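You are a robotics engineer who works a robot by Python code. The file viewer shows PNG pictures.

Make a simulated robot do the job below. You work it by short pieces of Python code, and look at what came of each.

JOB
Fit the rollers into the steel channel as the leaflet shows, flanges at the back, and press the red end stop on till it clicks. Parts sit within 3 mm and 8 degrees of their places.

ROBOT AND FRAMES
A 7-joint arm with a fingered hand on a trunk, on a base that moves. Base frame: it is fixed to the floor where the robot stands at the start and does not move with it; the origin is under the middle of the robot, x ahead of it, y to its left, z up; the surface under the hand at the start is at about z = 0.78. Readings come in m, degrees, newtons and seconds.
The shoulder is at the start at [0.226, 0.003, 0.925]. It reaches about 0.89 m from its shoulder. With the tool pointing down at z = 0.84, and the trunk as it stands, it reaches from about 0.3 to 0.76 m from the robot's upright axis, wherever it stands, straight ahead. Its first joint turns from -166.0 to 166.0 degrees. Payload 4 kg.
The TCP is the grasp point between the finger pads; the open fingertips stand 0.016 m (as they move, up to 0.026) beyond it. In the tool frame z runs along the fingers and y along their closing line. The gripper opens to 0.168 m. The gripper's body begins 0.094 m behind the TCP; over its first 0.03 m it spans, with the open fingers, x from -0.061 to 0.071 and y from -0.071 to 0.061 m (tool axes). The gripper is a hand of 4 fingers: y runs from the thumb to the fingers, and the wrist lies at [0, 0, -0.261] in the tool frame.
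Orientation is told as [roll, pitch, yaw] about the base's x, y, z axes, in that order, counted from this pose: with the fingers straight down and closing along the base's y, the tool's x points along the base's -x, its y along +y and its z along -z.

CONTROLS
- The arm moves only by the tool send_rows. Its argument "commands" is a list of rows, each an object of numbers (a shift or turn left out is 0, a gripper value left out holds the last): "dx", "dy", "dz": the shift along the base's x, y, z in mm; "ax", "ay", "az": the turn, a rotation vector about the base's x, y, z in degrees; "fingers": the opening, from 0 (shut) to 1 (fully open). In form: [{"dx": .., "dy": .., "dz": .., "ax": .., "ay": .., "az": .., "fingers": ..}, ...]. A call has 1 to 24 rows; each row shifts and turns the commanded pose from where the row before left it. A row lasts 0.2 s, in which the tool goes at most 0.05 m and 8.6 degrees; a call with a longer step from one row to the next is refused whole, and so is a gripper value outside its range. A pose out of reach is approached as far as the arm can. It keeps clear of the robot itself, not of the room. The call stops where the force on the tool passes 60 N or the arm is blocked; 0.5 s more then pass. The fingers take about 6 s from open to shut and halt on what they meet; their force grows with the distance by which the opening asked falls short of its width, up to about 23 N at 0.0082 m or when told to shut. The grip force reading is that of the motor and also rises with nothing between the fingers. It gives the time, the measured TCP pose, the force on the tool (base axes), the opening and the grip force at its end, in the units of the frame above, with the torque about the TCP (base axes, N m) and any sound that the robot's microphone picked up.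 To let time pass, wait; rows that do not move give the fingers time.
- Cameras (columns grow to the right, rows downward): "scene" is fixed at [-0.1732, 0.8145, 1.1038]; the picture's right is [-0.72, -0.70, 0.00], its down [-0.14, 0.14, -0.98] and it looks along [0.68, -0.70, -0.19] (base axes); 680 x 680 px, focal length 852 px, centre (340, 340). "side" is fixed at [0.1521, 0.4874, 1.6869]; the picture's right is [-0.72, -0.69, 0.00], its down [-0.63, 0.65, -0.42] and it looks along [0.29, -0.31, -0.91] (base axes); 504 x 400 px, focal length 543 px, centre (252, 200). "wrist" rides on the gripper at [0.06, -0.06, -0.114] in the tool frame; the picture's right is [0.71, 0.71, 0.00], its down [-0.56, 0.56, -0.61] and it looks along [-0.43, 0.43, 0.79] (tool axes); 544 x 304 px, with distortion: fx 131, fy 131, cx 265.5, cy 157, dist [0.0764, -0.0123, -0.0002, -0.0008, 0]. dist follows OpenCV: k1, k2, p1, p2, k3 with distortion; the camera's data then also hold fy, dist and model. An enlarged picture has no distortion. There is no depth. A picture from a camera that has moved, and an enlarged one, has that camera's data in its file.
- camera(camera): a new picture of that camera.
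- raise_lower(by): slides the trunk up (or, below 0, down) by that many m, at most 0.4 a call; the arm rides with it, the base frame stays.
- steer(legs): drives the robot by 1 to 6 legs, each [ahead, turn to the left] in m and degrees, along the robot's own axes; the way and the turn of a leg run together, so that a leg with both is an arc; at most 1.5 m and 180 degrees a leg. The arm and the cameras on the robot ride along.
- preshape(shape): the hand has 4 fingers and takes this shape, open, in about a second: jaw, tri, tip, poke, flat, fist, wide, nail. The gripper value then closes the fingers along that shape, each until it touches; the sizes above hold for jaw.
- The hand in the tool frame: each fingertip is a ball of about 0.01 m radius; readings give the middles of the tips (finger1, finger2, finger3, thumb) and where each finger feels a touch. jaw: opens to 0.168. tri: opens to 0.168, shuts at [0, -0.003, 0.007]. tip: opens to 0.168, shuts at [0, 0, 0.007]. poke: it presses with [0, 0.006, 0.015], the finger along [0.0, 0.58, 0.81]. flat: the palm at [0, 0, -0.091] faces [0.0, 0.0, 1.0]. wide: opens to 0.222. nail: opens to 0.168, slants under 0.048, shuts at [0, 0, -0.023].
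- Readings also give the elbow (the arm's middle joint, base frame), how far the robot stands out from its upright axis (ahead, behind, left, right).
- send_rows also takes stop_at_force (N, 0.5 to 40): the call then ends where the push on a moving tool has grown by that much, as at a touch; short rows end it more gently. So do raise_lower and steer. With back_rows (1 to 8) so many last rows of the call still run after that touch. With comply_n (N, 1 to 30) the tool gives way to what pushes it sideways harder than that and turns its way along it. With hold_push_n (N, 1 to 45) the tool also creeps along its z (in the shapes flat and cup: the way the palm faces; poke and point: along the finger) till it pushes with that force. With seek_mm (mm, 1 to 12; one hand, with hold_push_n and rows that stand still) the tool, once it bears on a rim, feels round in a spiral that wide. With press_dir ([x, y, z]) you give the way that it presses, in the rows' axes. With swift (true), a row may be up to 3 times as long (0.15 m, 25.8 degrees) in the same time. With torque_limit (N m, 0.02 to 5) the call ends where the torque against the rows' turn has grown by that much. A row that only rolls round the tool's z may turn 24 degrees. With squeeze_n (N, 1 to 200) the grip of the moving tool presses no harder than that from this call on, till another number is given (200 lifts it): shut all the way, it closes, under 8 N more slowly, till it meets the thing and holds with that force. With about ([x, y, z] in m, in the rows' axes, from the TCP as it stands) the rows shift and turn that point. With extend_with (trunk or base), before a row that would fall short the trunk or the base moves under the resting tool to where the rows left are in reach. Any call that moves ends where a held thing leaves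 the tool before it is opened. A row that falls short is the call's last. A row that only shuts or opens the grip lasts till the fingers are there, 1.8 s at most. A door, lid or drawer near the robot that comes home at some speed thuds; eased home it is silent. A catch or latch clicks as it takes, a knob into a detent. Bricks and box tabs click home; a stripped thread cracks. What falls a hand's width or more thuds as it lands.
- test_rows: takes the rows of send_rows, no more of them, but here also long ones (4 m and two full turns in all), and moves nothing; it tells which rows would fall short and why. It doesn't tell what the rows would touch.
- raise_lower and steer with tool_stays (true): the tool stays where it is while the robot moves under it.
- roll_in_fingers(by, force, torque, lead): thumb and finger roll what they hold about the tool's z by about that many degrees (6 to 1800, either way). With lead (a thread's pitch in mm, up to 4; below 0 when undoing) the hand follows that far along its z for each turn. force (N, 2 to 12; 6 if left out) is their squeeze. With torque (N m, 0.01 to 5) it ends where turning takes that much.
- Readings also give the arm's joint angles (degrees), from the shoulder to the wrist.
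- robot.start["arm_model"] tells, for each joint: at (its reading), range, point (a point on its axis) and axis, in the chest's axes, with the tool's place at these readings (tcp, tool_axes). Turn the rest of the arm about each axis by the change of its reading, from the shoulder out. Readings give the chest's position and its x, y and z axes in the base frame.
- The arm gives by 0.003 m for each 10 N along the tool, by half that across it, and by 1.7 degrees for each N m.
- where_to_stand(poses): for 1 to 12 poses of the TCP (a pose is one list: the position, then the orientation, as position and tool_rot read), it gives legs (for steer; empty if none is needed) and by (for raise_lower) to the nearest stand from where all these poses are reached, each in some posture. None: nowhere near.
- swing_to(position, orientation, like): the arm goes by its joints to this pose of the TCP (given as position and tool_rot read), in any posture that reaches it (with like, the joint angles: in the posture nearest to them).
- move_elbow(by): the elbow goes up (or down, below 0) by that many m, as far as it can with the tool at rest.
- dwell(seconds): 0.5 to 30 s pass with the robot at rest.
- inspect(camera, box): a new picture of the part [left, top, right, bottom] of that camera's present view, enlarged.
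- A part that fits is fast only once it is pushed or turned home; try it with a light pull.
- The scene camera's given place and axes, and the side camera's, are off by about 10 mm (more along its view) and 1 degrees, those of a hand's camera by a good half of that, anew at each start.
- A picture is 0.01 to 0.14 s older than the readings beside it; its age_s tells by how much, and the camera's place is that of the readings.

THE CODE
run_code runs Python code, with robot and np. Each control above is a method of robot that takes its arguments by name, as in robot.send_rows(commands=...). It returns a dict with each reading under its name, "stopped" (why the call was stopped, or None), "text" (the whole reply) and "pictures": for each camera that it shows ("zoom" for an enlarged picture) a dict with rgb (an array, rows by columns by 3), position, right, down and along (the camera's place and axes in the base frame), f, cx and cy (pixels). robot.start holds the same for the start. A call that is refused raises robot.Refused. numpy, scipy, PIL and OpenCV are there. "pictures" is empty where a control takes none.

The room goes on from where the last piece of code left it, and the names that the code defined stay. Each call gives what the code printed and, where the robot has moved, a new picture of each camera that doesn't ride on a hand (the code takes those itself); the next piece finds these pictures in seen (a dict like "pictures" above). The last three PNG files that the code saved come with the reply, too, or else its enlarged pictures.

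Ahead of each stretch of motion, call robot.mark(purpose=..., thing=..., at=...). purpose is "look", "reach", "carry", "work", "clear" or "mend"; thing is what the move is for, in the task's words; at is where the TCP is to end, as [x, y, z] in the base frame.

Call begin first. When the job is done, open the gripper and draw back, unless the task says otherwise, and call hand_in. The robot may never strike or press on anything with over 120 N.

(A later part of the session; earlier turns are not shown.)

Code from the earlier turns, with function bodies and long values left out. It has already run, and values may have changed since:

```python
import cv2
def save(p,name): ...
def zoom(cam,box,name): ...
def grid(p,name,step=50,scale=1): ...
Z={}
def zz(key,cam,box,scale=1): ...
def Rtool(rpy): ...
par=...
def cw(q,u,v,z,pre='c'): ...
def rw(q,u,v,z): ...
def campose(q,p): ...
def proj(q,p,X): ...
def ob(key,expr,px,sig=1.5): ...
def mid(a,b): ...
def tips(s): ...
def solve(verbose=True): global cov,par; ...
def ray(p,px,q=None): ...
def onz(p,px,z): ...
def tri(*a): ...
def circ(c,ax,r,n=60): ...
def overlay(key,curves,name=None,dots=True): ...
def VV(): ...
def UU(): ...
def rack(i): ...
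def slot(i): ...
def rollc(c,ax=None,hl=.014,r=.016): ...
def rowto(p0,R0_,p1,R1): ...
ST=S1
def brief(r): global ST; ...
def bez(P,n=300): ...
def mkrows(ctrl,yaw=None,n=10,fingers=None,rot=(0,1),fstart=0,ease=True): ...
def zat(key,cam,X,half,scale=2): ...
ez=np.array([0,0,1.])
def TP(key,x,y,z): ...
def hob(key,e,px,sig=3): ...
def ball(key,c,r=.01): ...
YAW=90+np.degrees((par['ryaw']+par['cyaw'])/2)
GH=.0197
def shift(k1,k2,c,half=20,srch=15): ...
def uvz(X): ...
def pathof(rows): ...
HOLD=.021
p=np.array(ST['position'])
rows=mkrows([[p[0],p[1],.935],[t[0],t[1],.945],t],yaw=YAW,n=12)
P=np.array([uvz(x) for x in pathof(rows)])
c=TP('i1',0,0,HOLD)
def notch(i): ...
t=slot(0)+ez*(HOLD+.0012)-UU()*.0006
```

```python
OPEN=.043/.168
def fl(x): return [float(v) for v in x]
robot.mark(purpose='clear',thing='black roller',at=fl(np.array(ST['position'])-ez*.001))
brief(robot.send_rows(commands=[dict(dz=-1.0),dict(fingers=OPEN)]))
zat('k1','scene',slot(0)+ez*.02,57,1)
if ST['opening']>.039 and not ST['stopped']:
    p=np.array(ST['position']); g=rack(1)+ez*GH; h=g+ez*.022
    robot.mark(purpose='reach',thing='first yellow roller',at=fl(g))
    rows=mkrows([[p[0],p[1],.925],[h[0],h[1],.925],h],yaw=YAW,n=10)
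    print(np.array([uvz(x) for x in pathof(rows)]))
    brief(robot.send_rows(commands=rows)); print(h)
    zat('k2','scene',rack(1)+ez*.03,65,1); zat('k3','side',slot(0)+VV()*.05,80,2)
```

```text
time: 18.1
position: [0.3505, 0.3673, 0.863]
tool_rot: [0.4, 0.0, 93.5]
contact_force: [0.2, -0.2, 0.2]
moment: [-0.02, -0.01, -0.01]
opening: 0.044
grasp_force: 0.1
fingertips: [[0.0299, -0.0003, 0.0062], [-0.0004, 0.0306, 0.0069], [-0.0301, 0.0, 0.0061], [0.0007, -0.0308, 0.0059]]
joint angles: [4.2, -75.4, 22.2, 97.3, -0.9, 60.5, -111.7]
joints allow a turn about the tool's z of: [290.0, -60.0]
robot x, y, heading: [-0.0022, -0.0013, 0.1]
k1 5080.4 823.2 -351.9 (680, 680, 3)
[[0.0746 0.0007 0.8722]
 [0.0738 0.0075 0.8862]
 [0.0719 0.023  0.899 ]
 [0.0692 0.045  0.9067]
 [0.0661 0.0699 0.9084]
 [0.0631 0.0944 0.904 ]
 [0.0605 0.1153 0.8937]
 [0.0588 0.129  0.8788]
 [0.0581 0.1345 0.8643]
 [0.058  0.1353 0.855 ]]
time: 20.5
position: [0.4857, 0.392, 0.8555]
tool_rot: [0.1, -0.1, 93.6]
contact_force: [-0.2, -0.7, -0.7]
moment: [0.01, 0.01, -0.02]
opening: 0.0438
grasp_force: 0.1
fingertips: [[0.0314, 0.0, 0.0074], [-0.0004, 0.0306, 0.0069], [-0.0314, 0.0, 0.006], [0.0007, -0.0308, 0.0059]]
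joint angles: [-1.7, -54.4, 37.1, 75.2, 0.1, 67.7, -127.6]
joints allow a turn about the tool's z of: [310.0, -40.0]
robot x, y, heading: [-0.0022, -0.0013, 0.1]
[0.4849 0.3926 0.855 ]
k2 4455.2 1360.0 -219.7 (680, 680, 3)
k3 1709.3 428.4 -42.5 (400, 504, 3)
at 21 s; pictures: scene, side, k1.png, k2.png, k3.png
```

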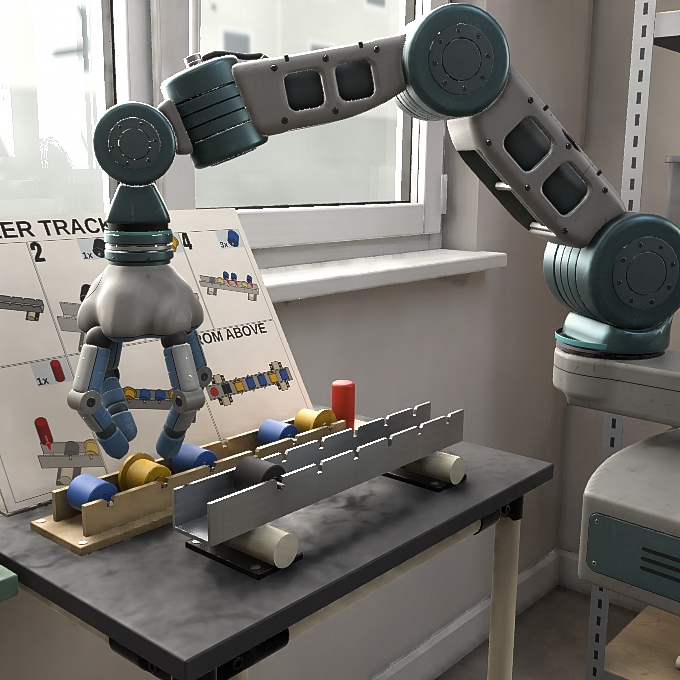

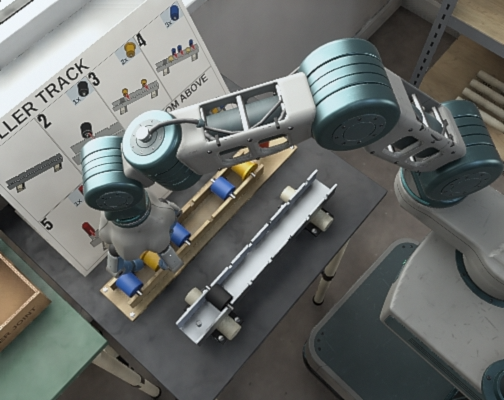

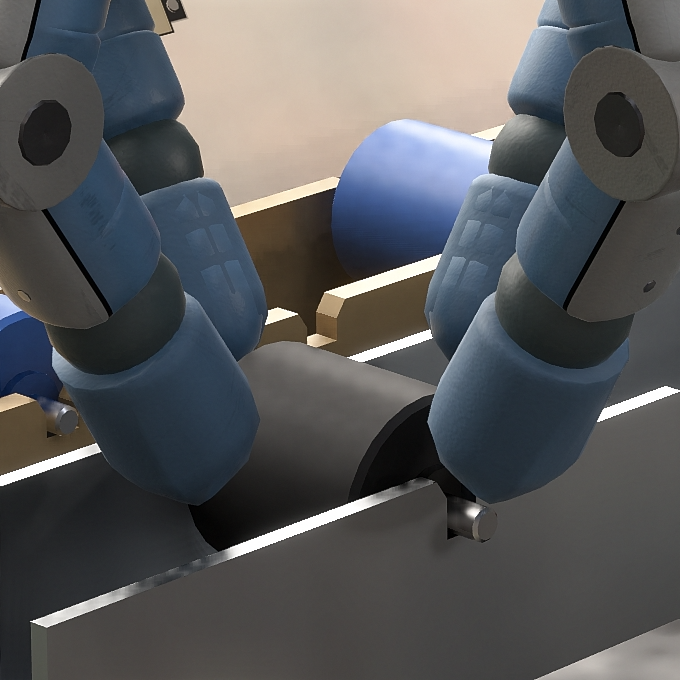

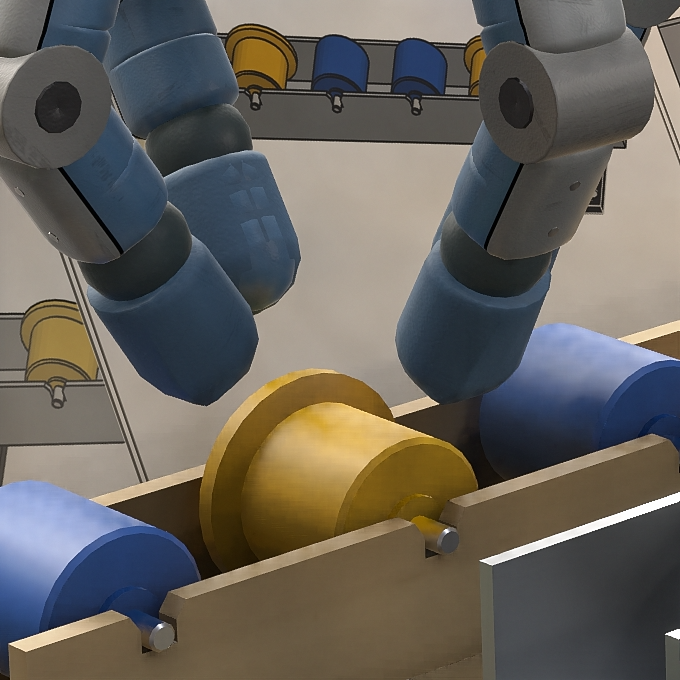

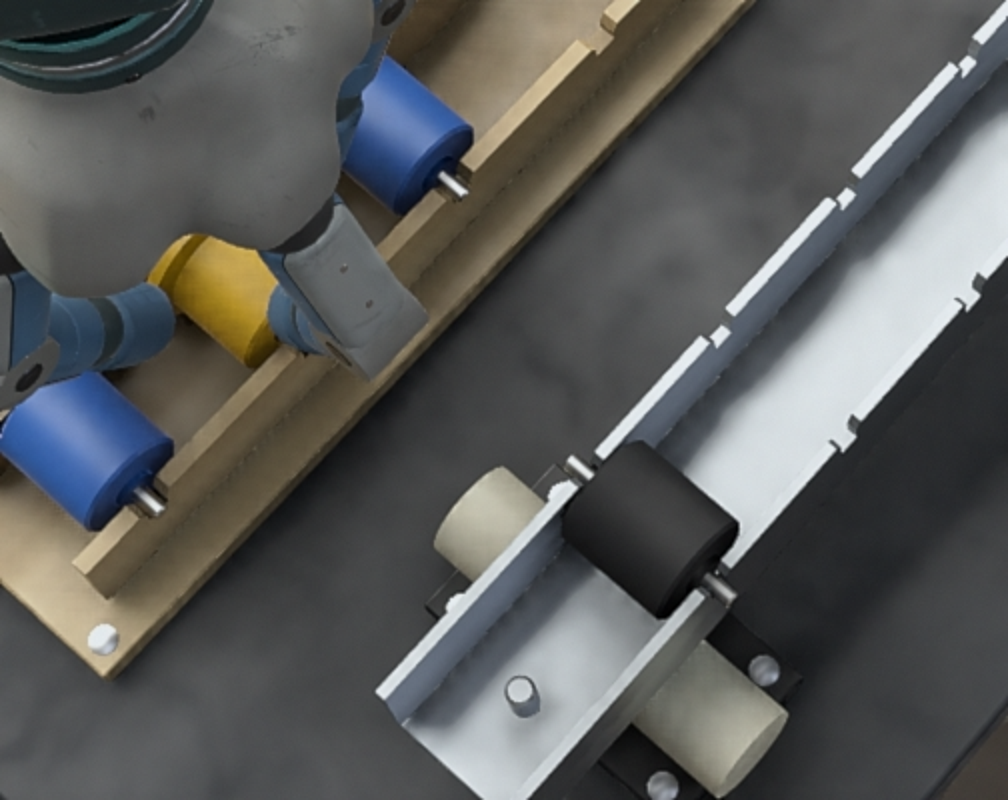

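```python
g=rack(1)+ez*.0195
brief(robot.send_rows(commands=mkrows([g+ez*.014,g+ez*.008,g],n=5,ease=False),stop_at_force=3)); print(g)
zat('l1','scene',rack(1)+ez*.02,57); zat('l3','wrist',[215,95,316,186],0)
Z['k2']['scale']=2
overlay('k2',rollc(rack(1),hl=.0152,r=.015)+[circ(rack(1)+VV()*.0125,VV(),.02)])
overlay('l1',[ball('l1',c) for c in tips(ST)])
```

```text
time: 21.9
position: [0.4841, 0.3926, 0.832]
tool_rot: [0.1, -0.1, 93.6]
contact_force: [0.8, -0.1, -0.1]
moment: [0.01, 0.01, 0.0]
opening: 0.0438
grasp_force: 0.0
fingertips: [[0.0314, 0.0, 0.0074], [-0.0004, 0.0306, 0.0069], [-0.0314, 0.0, 0.006], [0.0007, -0.0308, 0.0059]]
joint angles: [-1.4, -55.0, 39.1, 76.7, 0.1, 64.2, -127.3]
joints allow a turn about the tool's z of: [310.0, -40.0]
robot x, y, heading: [-0.0022, -0.0013, 0.1]
[0.4849 0.3926 0.8328]
l1 5080.4 1497.2 -363.9 (680, 680, 3)
l3 447.4 271.7 208.4 (307, 544, 3)
at 22 s; pictures: scene, side, l3.png, k2o.png, l1o.png
```

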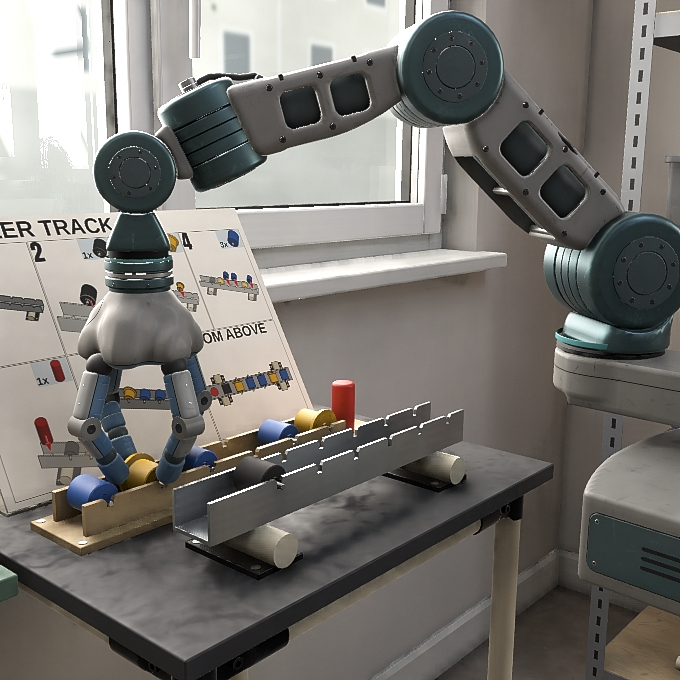

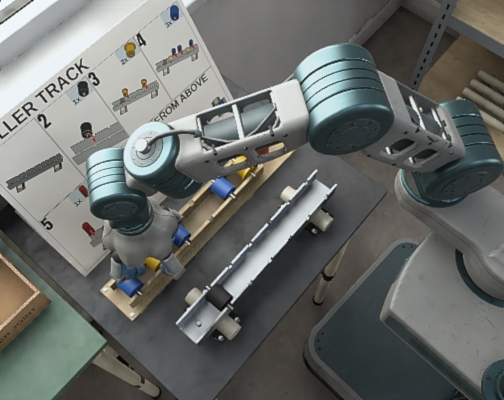

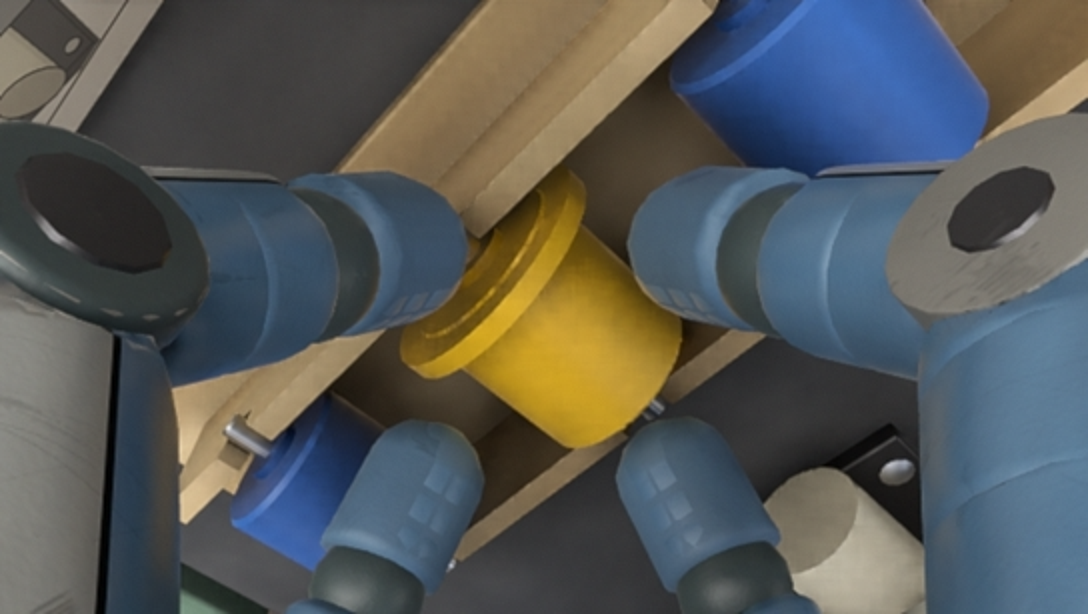

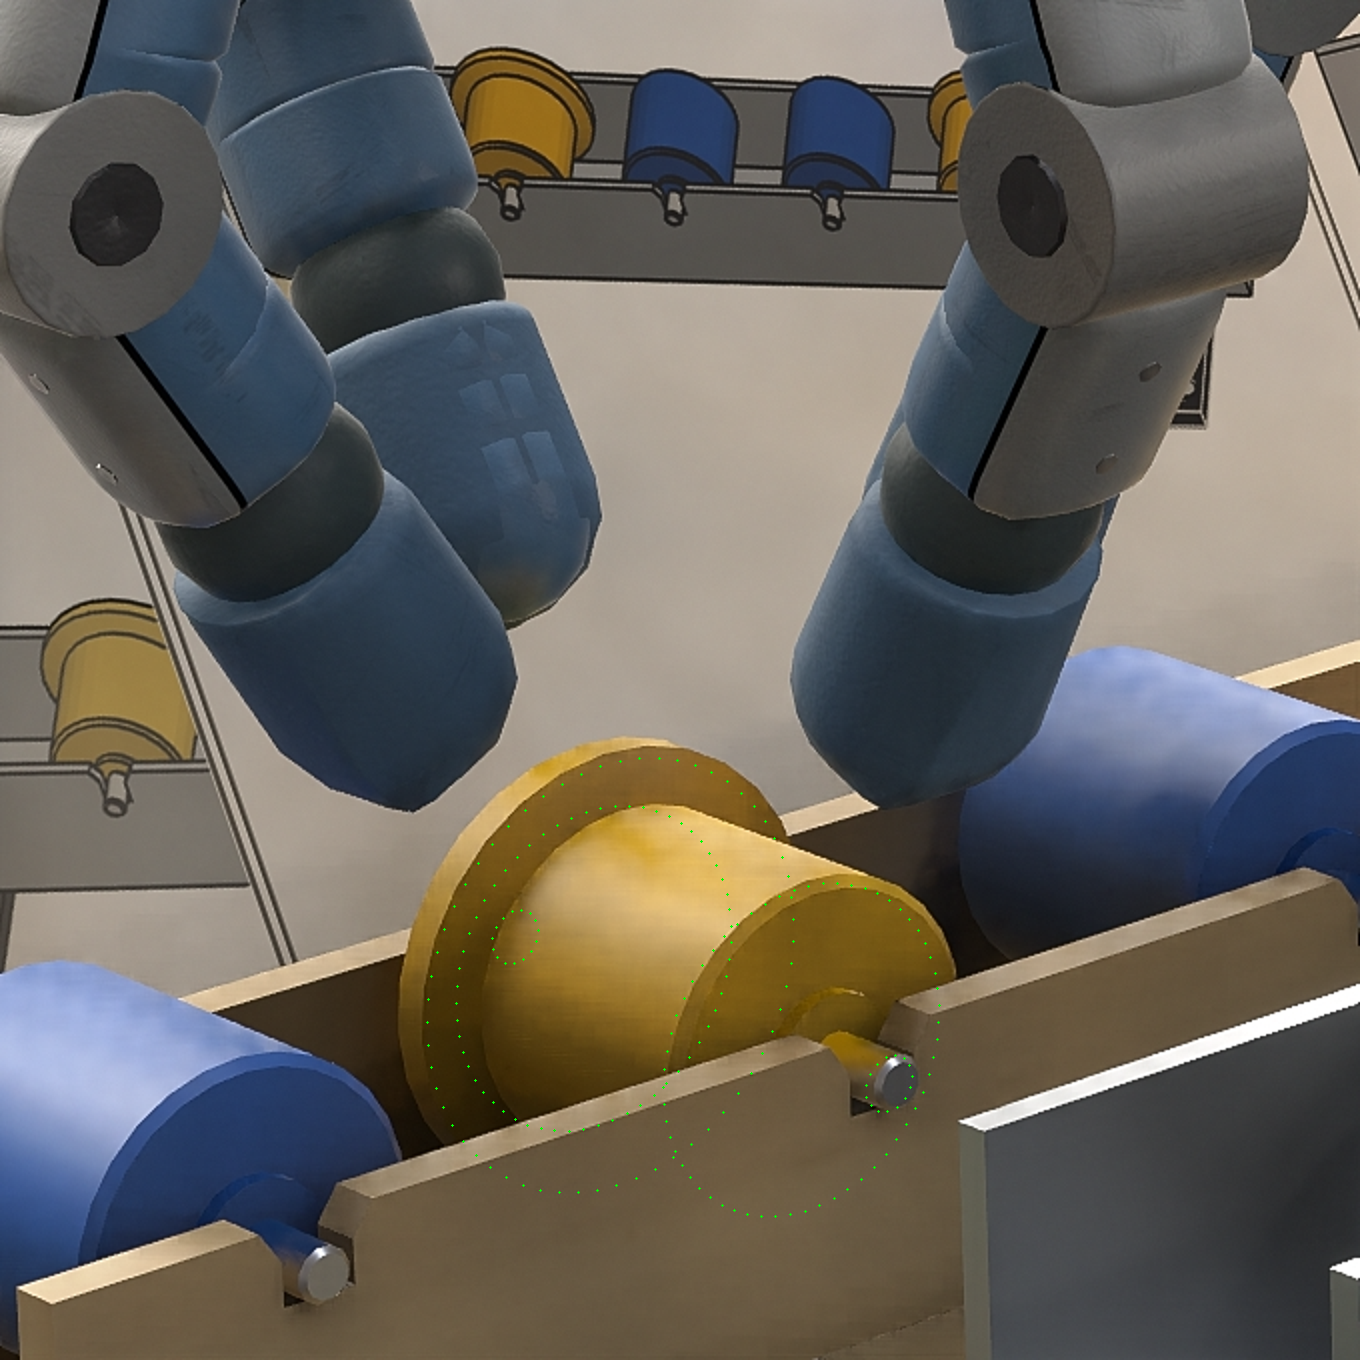

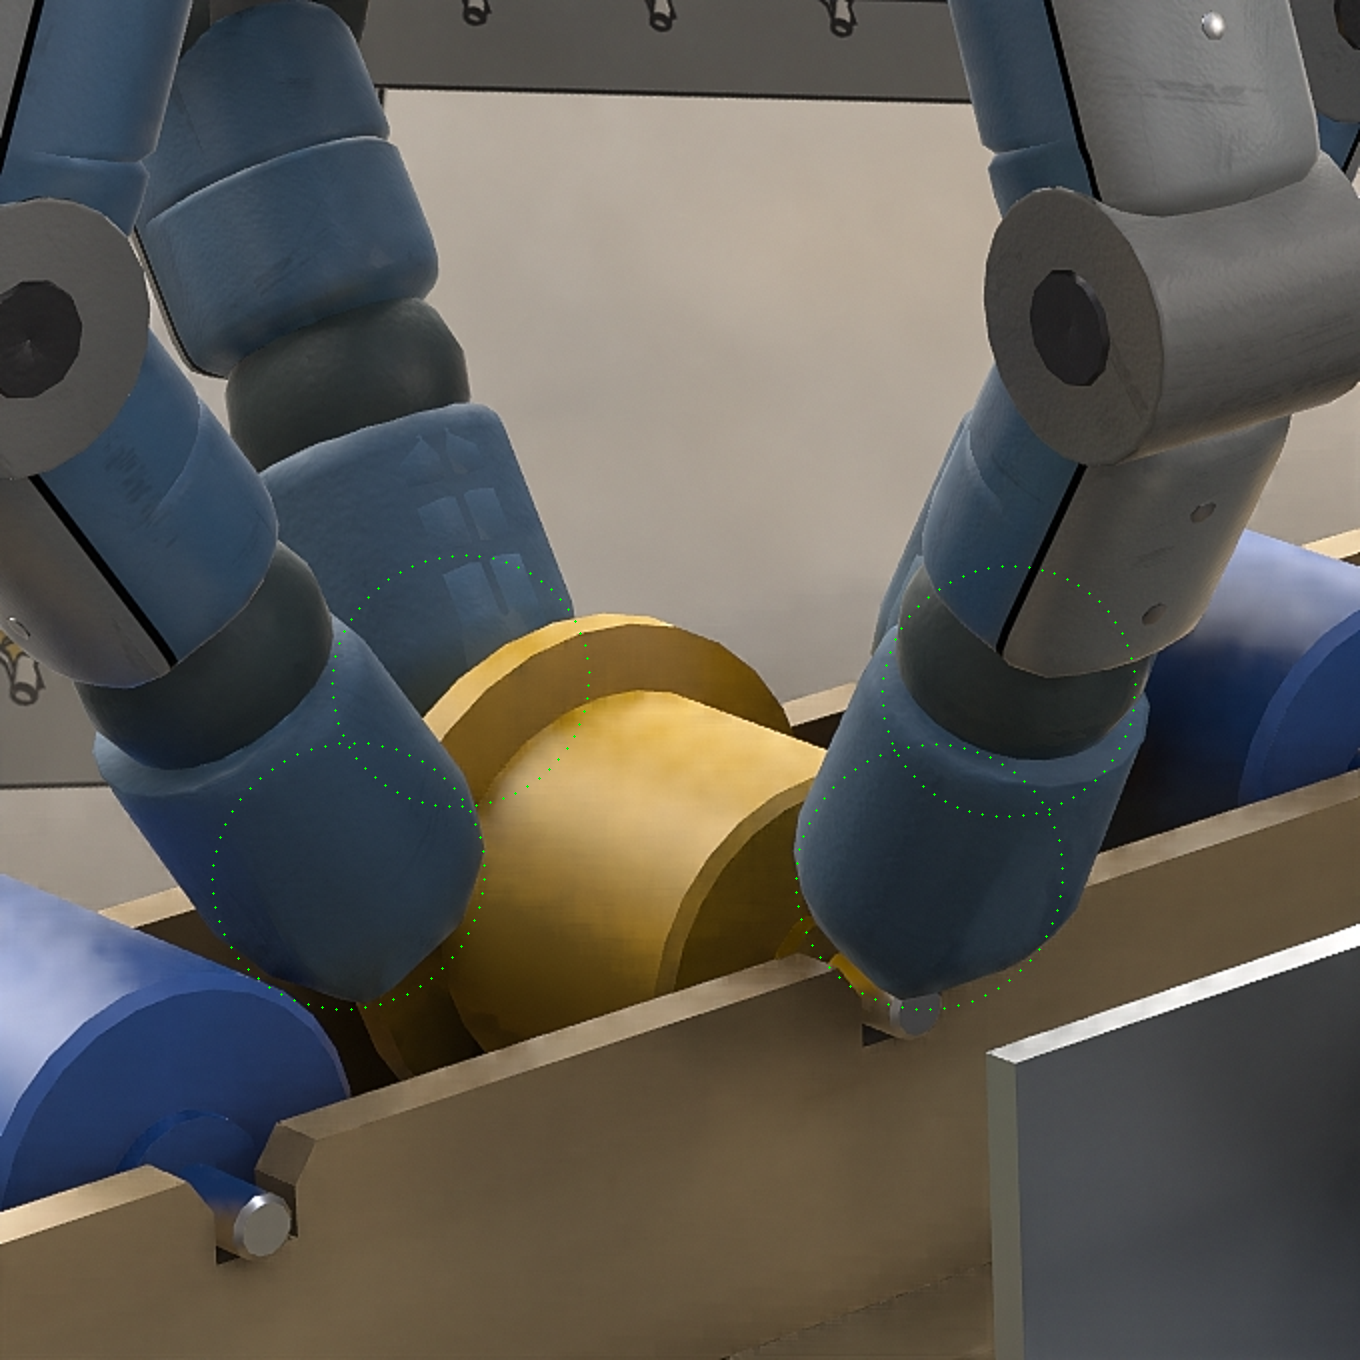

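```python
GRIP=.0275/.168
brief(robot.send_rows(commands=[dict(fingers=GRIP),{},{}]))
zat('m1','scene',rack(1)+ez*.02,57); zat('m3','wrist',[215,95,316,186],0)
```

```text
time: 23.7
position: [0.4863, 0.3919, 0.8342]
tool_rot: [0.0, -0.2, 93.6]
contact_force: [1.0, 0.4, 0.8]
mean force: [-0.29, -0.01, 0.29]
moment: [0.03, -0.02, 0.02]
opening: 0.033
grasp_force: 15.5
fingertips: [[0.0129, 0.0001, 0.0015], [-0.0003, 0.0231, 0.0055], [-0.0126, 0.0, 0.0009], [0.0003, -0.0228, 0.0047]]
touch: [[0.0127, -0.0013, 0.0114], [0.0, 0.0169, 0.0062], [-0.0118, 0.0, 0.0108], [0.0, -0.0172, 0.0059]]
joint angles: [-1.3, -55.0, 39.0, 76.7, 0.1, 64.2, -127.3]
joints allow a turn about the tool's z of: [310.0, -40.0]
robot x, y, heading: [-0.0022, -0.0013, 0.1]
m1 5080.4 1497.2 -363.9 (680, 680, 3)
m3 447.4 271.7 208.4 (307, 544, 3)
at 24 s; pictures: scene, side, m1.png, m3.png
```

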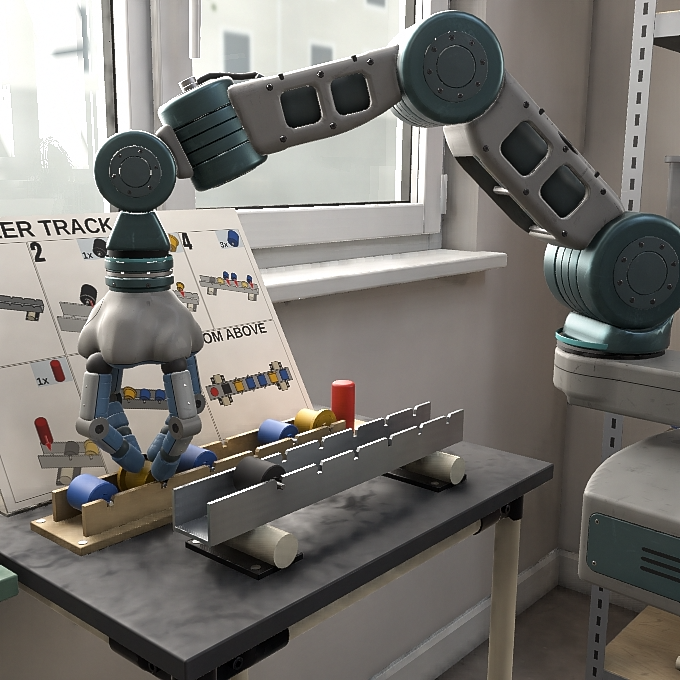

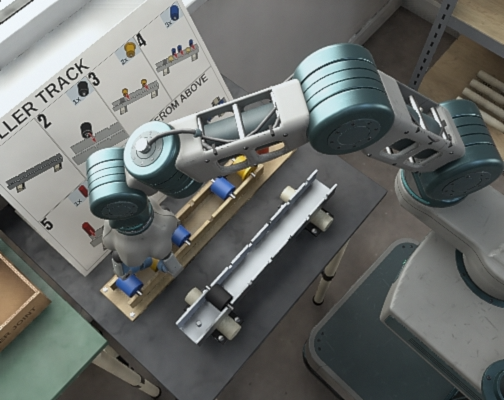

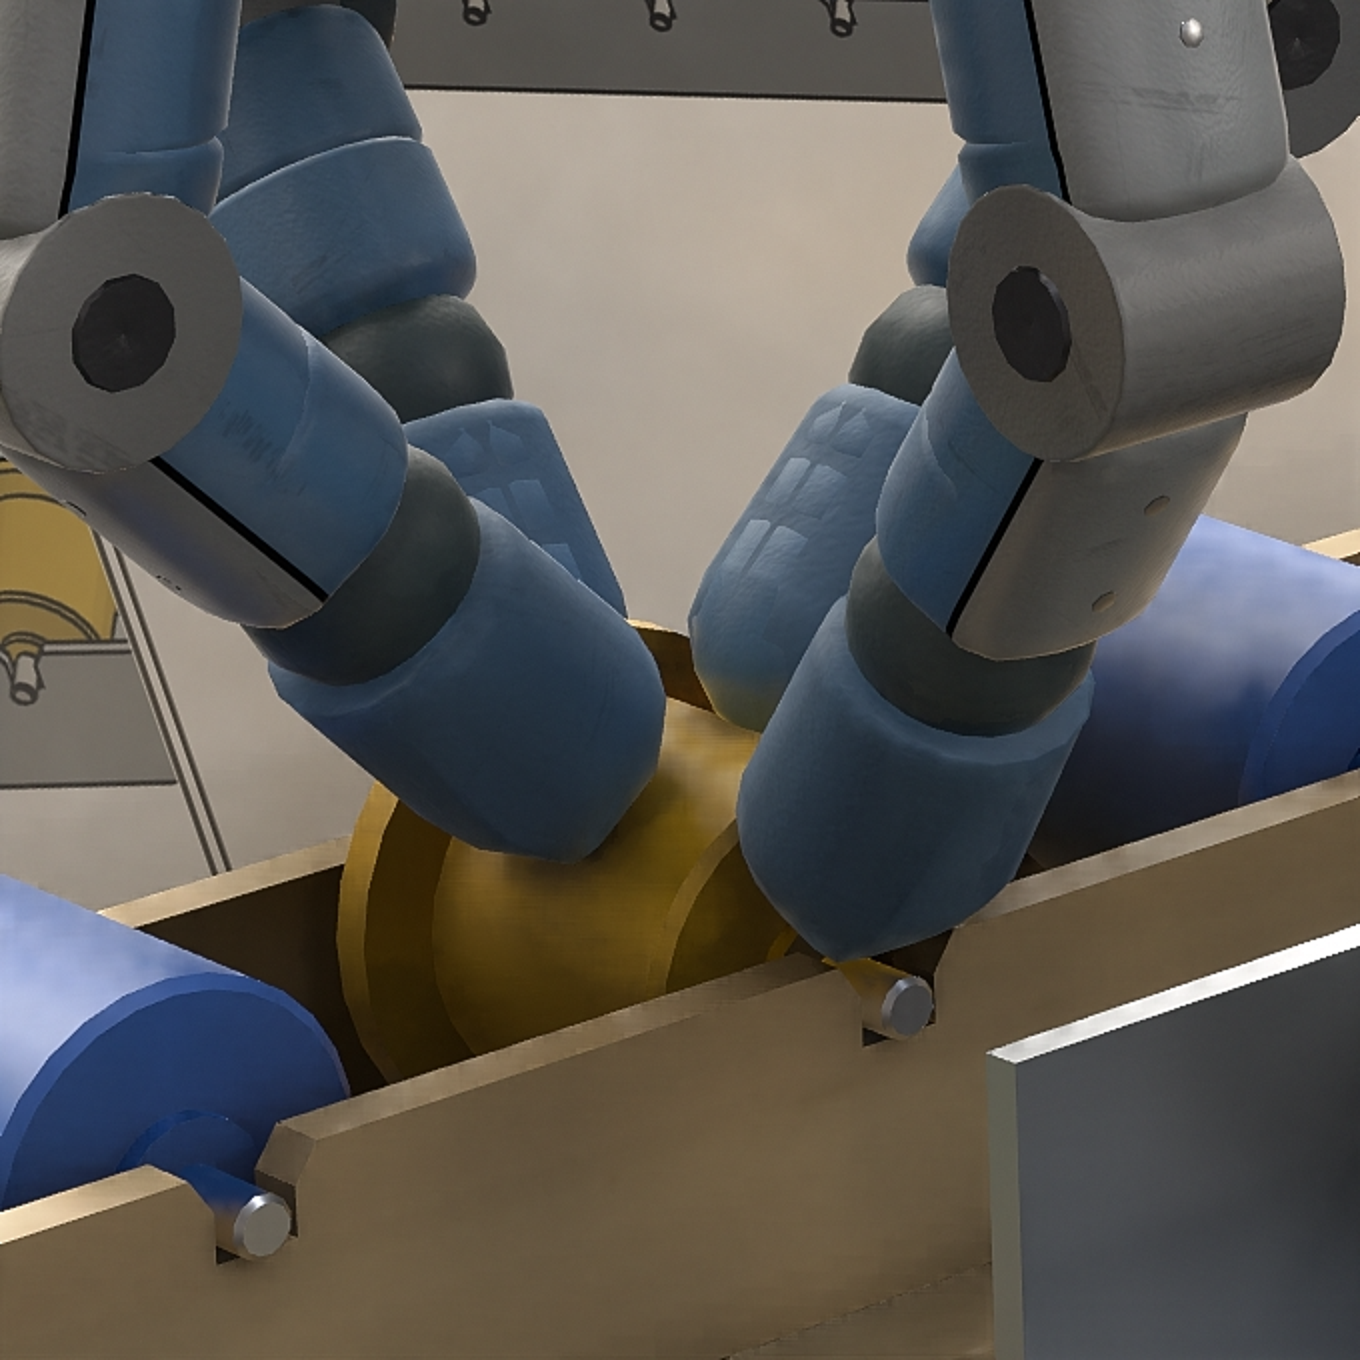

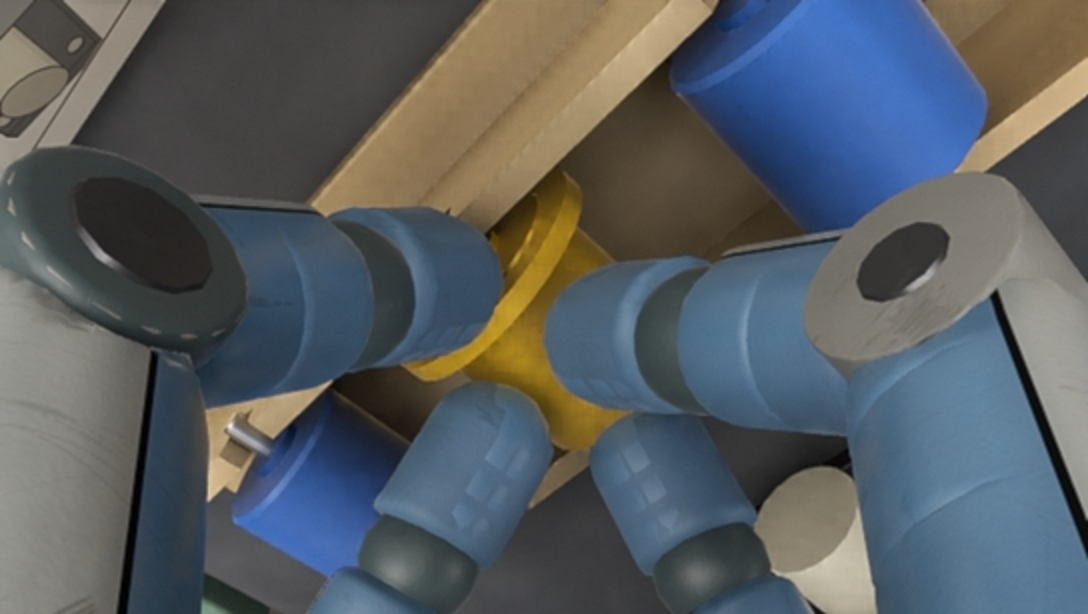

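```python
EST=np.array([.4851,.3923,.8331])
def go(ctrl,yaw=None,n=10,fingers=None,rot=(0,1),ease=True,check=None,tail=(),**kw):
    global EST,ST
    ST=dict(ST,position=EST.copy())
    rows=mkrows(ctrl,yaw=yaw,n=n,fingers=fingers,rot=rot,ease=ease)+list(tail); P=pathof(rows)
    if check: check(np.array([uvz(x) for x in P]))
    r=robot.send_rows(commands=rows,**kw); brief(r); m=np.array(r['position'])
    EST=m if (r['stopped'] or np.linalg.norm(m-P[-1])>.004) else .65*P[-1]+.35*m
    print('aim',P[-1],'est',EST); return r
def clearwall(P): assert all(z>.900 for u,v,z in P if .005<v<.055),P
def look_slot(i,hold=None):
    zat('s1','scene',slot(i)+ez*.025,57); zat('s3','wrist',[215,95,316,186],0)
    c=EST-ez*(hold or HOLD); print('offset',uvz(c)-uvz(slot(i)))
    overlay('s1',rollc(c,hl=.0152)+notch(i),'s1.png')
t=slot(1)+ez*(HOLD+.022); p=EST
robot.mark(purpose='carry',thing='first yellow roller',at=fl(slot(1)+ez*HOLD))
go([[p[0],p[1],.925],[(p[0]+t[0])/2,(p[1]+t[1])/2,.925],[t[0],t[1],.945],t],n=13,check=clearwall)
look_slot(1)
```

```text
time: 26.7
position: [0.3549, 0.318, 0.8863]
tool_rot: [0.1, 0.2, 93.9]
contact_force: [0.5, -0.1, -0.9]
moment: [-0.01, -0.01, -0.03]
opening: 0.0322
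grasp_force: 13.3
fingertips: [[0.0138, -0.0001, 0.0021], [-0.0003, 0.0231, 0.0055], [-0.0126, 0.0, 0.0009], [0.0003, -0.0228, 0.0047]]
touch: [[0.0123, 0.0048, 0.0126], [0.0002, 0.0172, 0.0057], [-0.0127, 0.0039, 0.0124], [-0.0007, -0.0173, 0.0057]]
joint angles: [6.9, -75.9, 12.9, 105.7, 0.0, 61.5, -115.0]
joints allow a turn about the tool's z of: [290.0, -50.0]
robot x, y, heading: [-0.0022, -0.0013, 0.1]
aim [0.3541 0.3171 0.8854] est [0.3544 0.3174 0.8857]
s1 5080.4 578.6 -238.6 (680, 680, 3)
s3 447.4 271.7 208.4 (307, 544, 3)
offset [-0.0003  0.0003  0.0223]
at 27 s; pictures: scene, side, s3.png, s1.png
```

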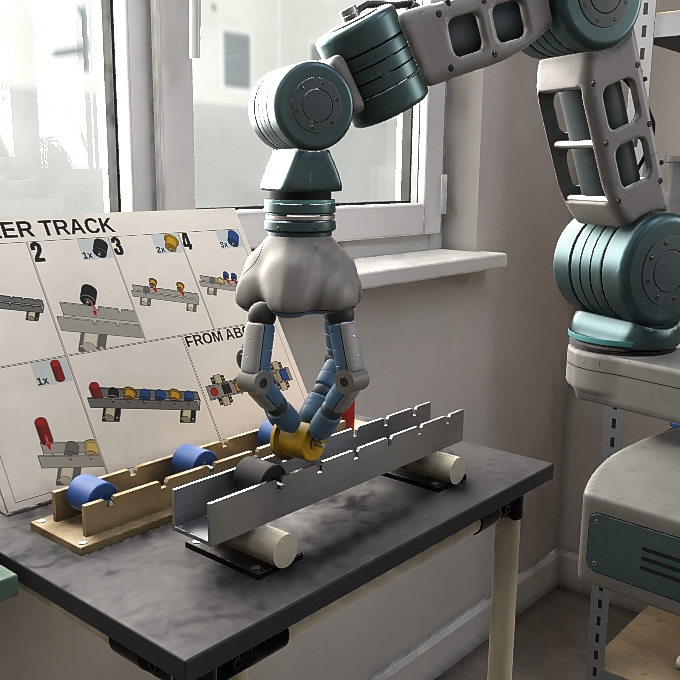

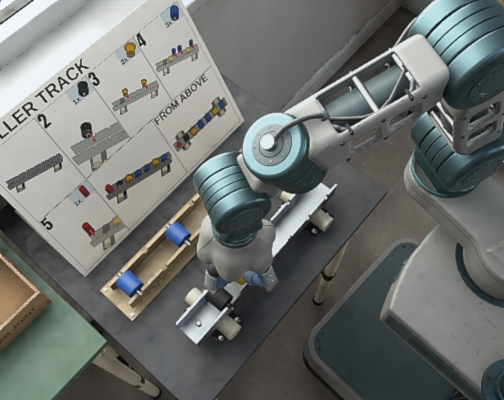

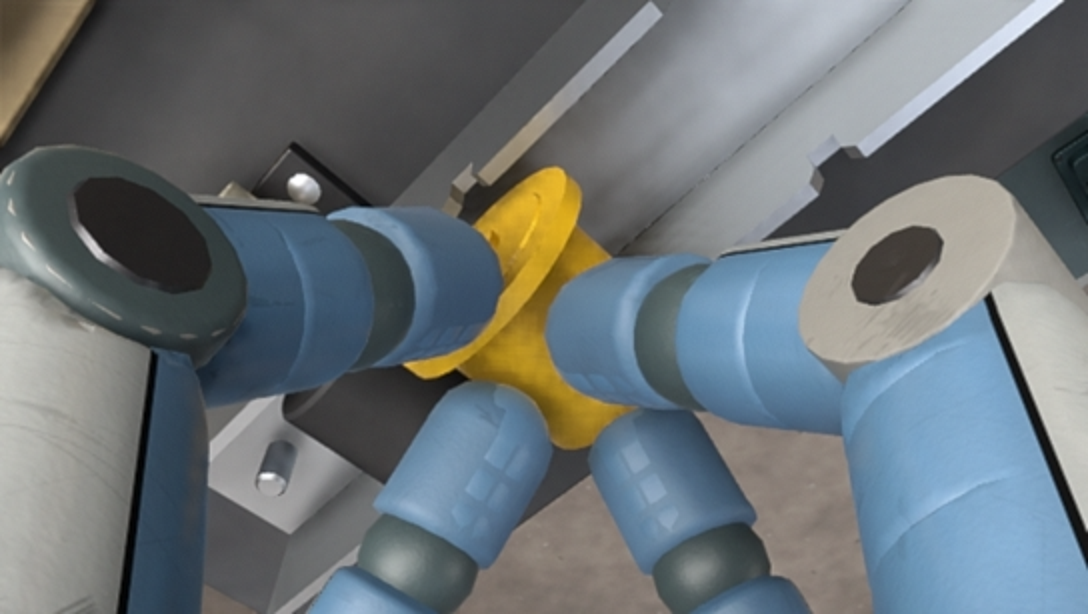

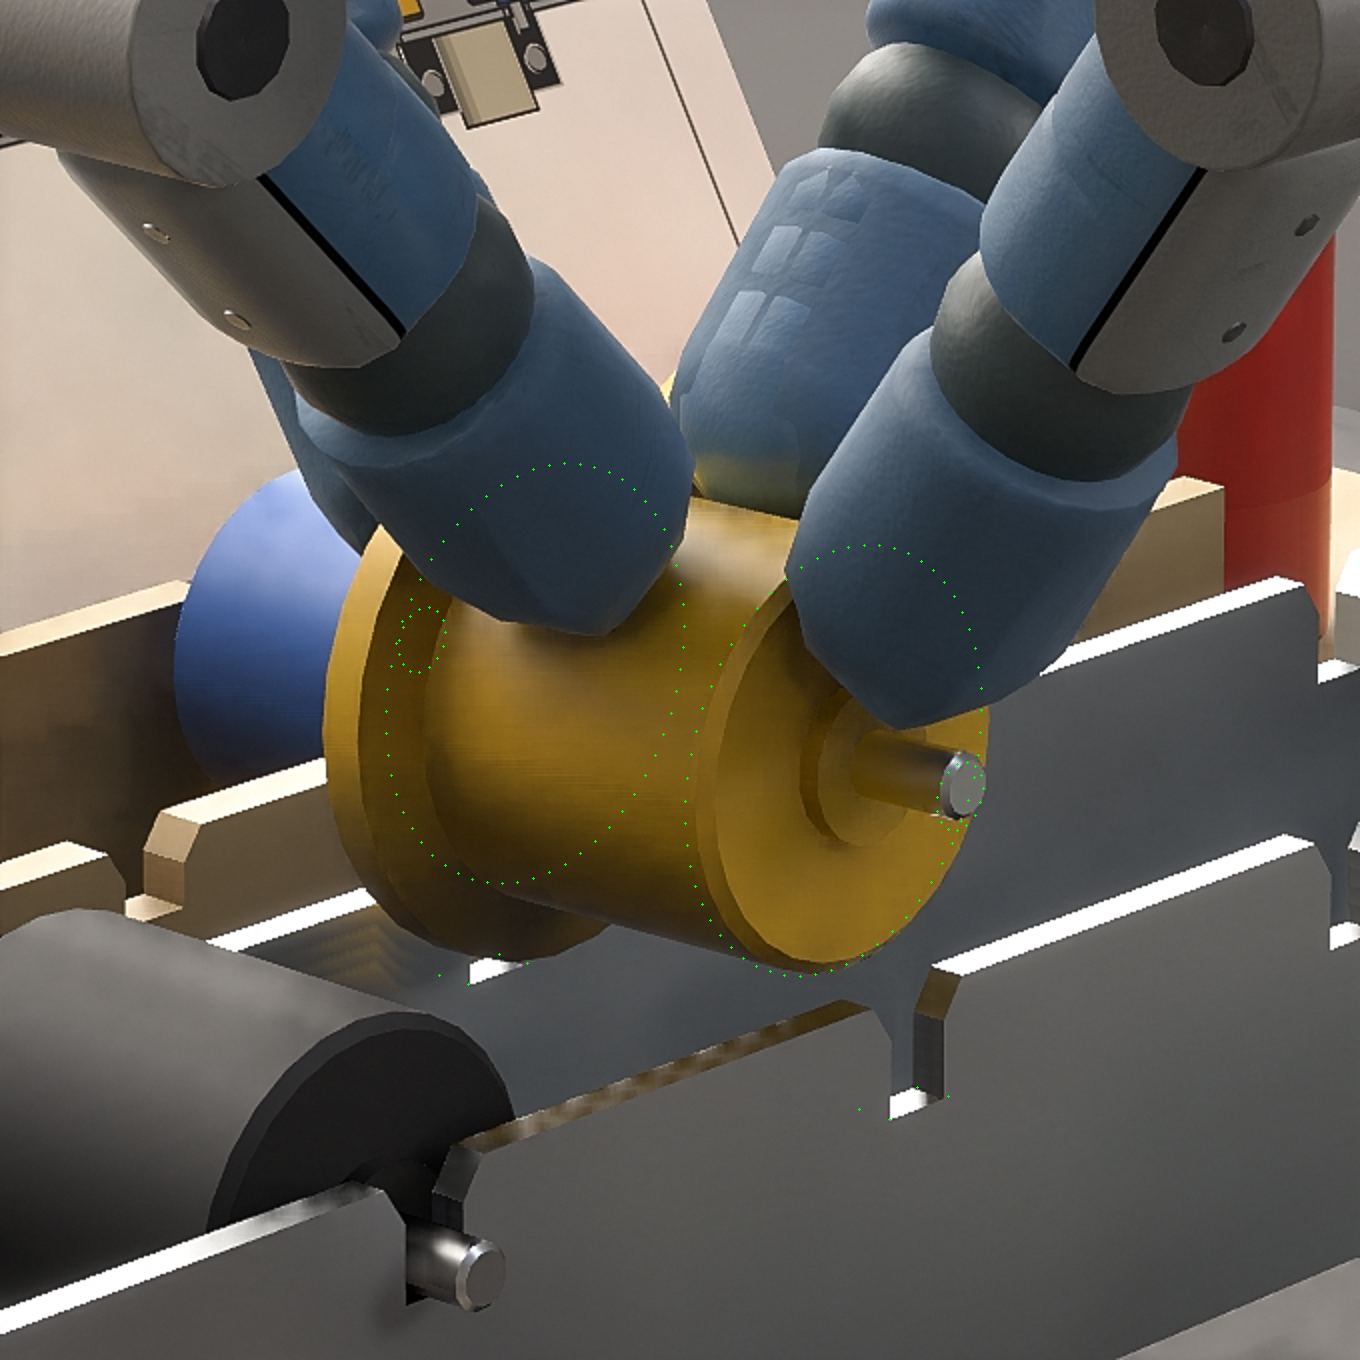

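```python
def lower(i,off=np.zeros(3)):
    t=slot(i)+ez*HOLD+off
    go([t+ez*.016,t+ez*.01,t],n=5,ease=False,stop_at_force=3)
    zat('s1','scene',slot(i)+ez*.015,57,1)
lower(1)
```

```text
time: 28.1
position: [0.3537, 0.3146, 0.8634]
tool_rot: [0.1, 0.2, 94.0]
contact_force: [-0.2, -0.4, -0.2]
moment: [0.01, 0.0, -0.02]
opening: 0.0322
grasp_force: 13.3
fingertips: [[0.0138, -0.0001, 0.0021], [-0.0003, 0.0231, 0.0055], [-0.0141, 0.0009, 0.0008], [0.0003, -0.0228, 0.0047]]
touch: [[0.0118, 0.0037, 0.012], [-0.0005, 0.0169, 0.0061], [-0.0126, 0.0036, 0.012], [0.0002, -0.0175, 0.0055]]
joint angles: [7.4, -76.4, 14.8, 107.9, 0.0, 57.4, -115.0]
joints allow a turn about the tool's z of: [290.0, -50.0]
robot x, y, heading: [-0.0022, -0.0013, 0.1]
aim [0.3541 0.3171 0.8634] est [0.3539 0.3163 0.8634]
s1 5080.4 578.6 -298.2 (680, 680, 3)
at 28 s; pictures: scene, side, s1.png
```

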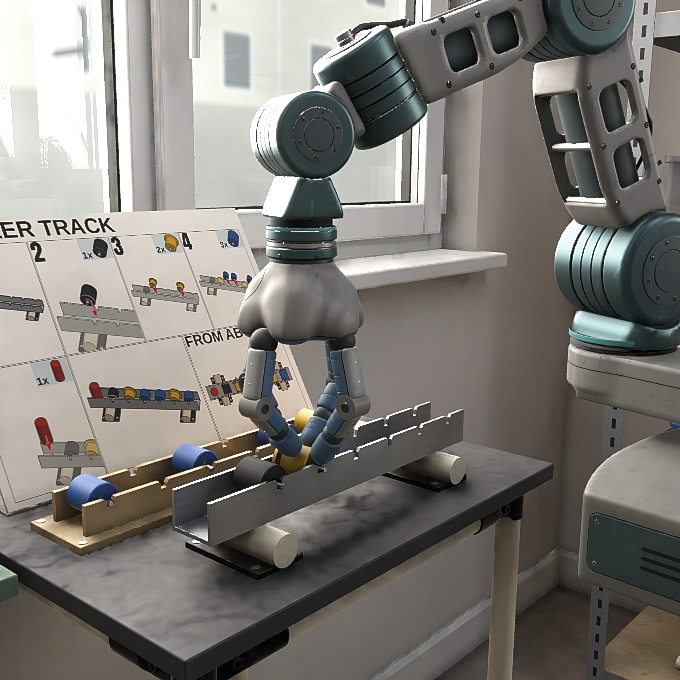

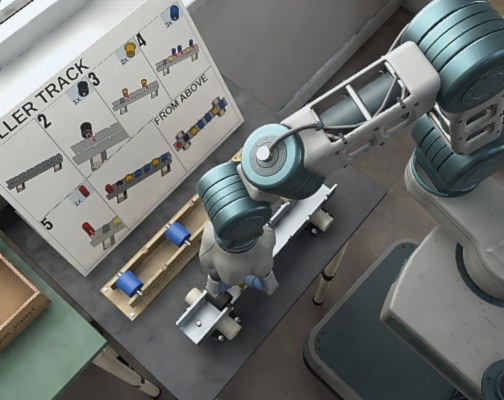

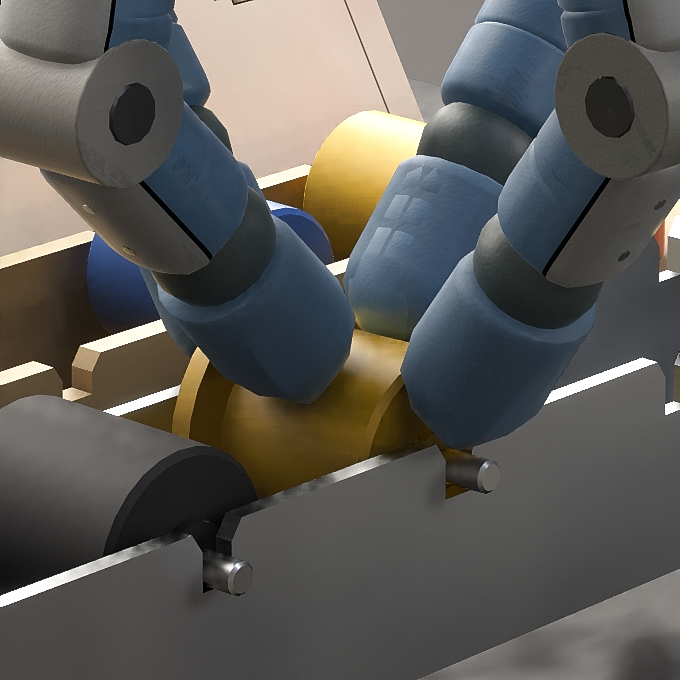

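```python
REL=.037/.168
def release(thing):
    robot.mark(purpose='clear',thing=thing,at=fl(EST+ez*.04))
    brief(robot.send_rows(commands=[dict(fingers=REL)]))
    print('released' if 'touch:' not in ST['text'] else 'still touching')
release('first yellow roller')
zat('s1','scene',slot(1)+ez*.015,57,1)
if ST['grasp_force']<3 and ST['opening']>.0345:
    go([EST+ez*.03,EST+ez*.045+VV()*.008+UU()*.008],n=5)
    g=rack(5)+ez*.0195; h=g+ez*.024
    robot.mark(purpose='reach',thing='second yellow roller',at=fl(g))
    brief(robot.preshape(shape='tip'))
    go([[h[0]-.01,h[1]+.01,.915],[h[0],h[1],.905],h],yaw=YAW,n=20,fingers=OPEN)
    zat('n1','scene',rack(5)+ez*.03,130,1); zat('n2','side',slot(1),60,2)
```

```text
time: 28.9
position: [0.3536, 0.3144, 0.8636]
tool_rot: [0.1, 0.2, 93.9]
contact_force: [1.0, 0.4, 0.0]
mean force: [0.1, 0.25, -0.32]
moment: [0.0, -0.04, -0.02]
opening: 0.0362
grasp_force: 0.0
fingertips: [[0.0144, -0.0001, 0.0018], [0.0006, 0.0255, 0.0063], [-0.0145, -0.0005, 0.0001], [-0.0003, -0.0263, 0.0049]]
joint angles: [7.4, -76.5, 14.7, 108.0, 0.0, 57.4, -115.0]
joints allow a turn about the tool's z of: [290.0, -50.0]
robot x, y, heading: [-0.0022, -0.0013, 0.1]
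released
s1 5080.4 578.6 -298.2 (680, 680, 3)
time: 30.3
position: [0.3621, 0.3087, 0.9099]
tool_rot: [0.2, 0.2, 93.9]
contact_force: [-0.4, 0.2, -0.1]
moment: [0.02, -0.04, 0.02]
opening: 0.0379
grasp_force: 0.0
fingertips: [[0.0261, -0.0003, 0.0059], [-0.0002, 0.0281, 0.0056], [-0.0263, 0.0, 0.0067], [-0.0004, -0.0279, 0.0056]]
joint angles: [7.1, -74.5, 10.3, 104.3, 0.0, 65.5, -116.7]
joints allow a turn about the tool's z of: [290.0, -50.0]
robot x, y, heading: [-0.0022, -0.0013, 0.1]
aim [0.3624 0.3088 0.9084] est [0.3623 0.3087 0.9089]
time: 31.2
position: [0.3619, 0.3089, 0.9097]
tool_rot: [0.1, 0.2, 93.9]
contact_force: [0.3, 0.4, 0.4]
moment: [-0.02, 0.0, -0.02]
opening: 0.167
grasp_force: 0.1
fingertips: [[0.1136, -0.0009, -0.0045], [0.0, 0.0925, 0.0076], [-0.1168, -0.0007, -0.0053], [0.0, -0.0917, 0.0066]]
joint angles: [7.1, -74.5, 10.3, 104.3, 0.0, 65.5, -116.7]
robot x, y, heading: [-0.0022, -0.0013, 0.1]
time: 35.6
position: [0.499, 0.1619, 0.8548]
tool_rot: [-0.2, -0.2, 93.7]
contact_force: [-0.8, 0.5, 0.2]
moment: [0.04, -0.01, -0.01]
opening: 0.0429
grasp_force: 0.0
fingertips: [[0.1239, 0.0002, -0.0119], [0.0006, 0.0307, 0.0067], [-0.1237, 0.0005, -0.0127], [0.0003, -0.0304, 0.0056]]
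joint angles: [27.1, -66.3, 18.1, 105.0, -0.1, 56.7, -144.4]
joints allow a turn about the tool's z of: [330.0, -30.0]
robot x, y, heading: [-0.0022, -0.0013, 0.1]
aim [0.4996 0.1608 0.8568] est [0.4994 0.1612 0.8561]
n1 2227.6 408.0 185.7 (680, 680, 3)
n2 2279.0 302.4 -112.9 (400, 504, 3)
at 36 s; pictures: scene, side, s1.png, n1.png, n2.png
```

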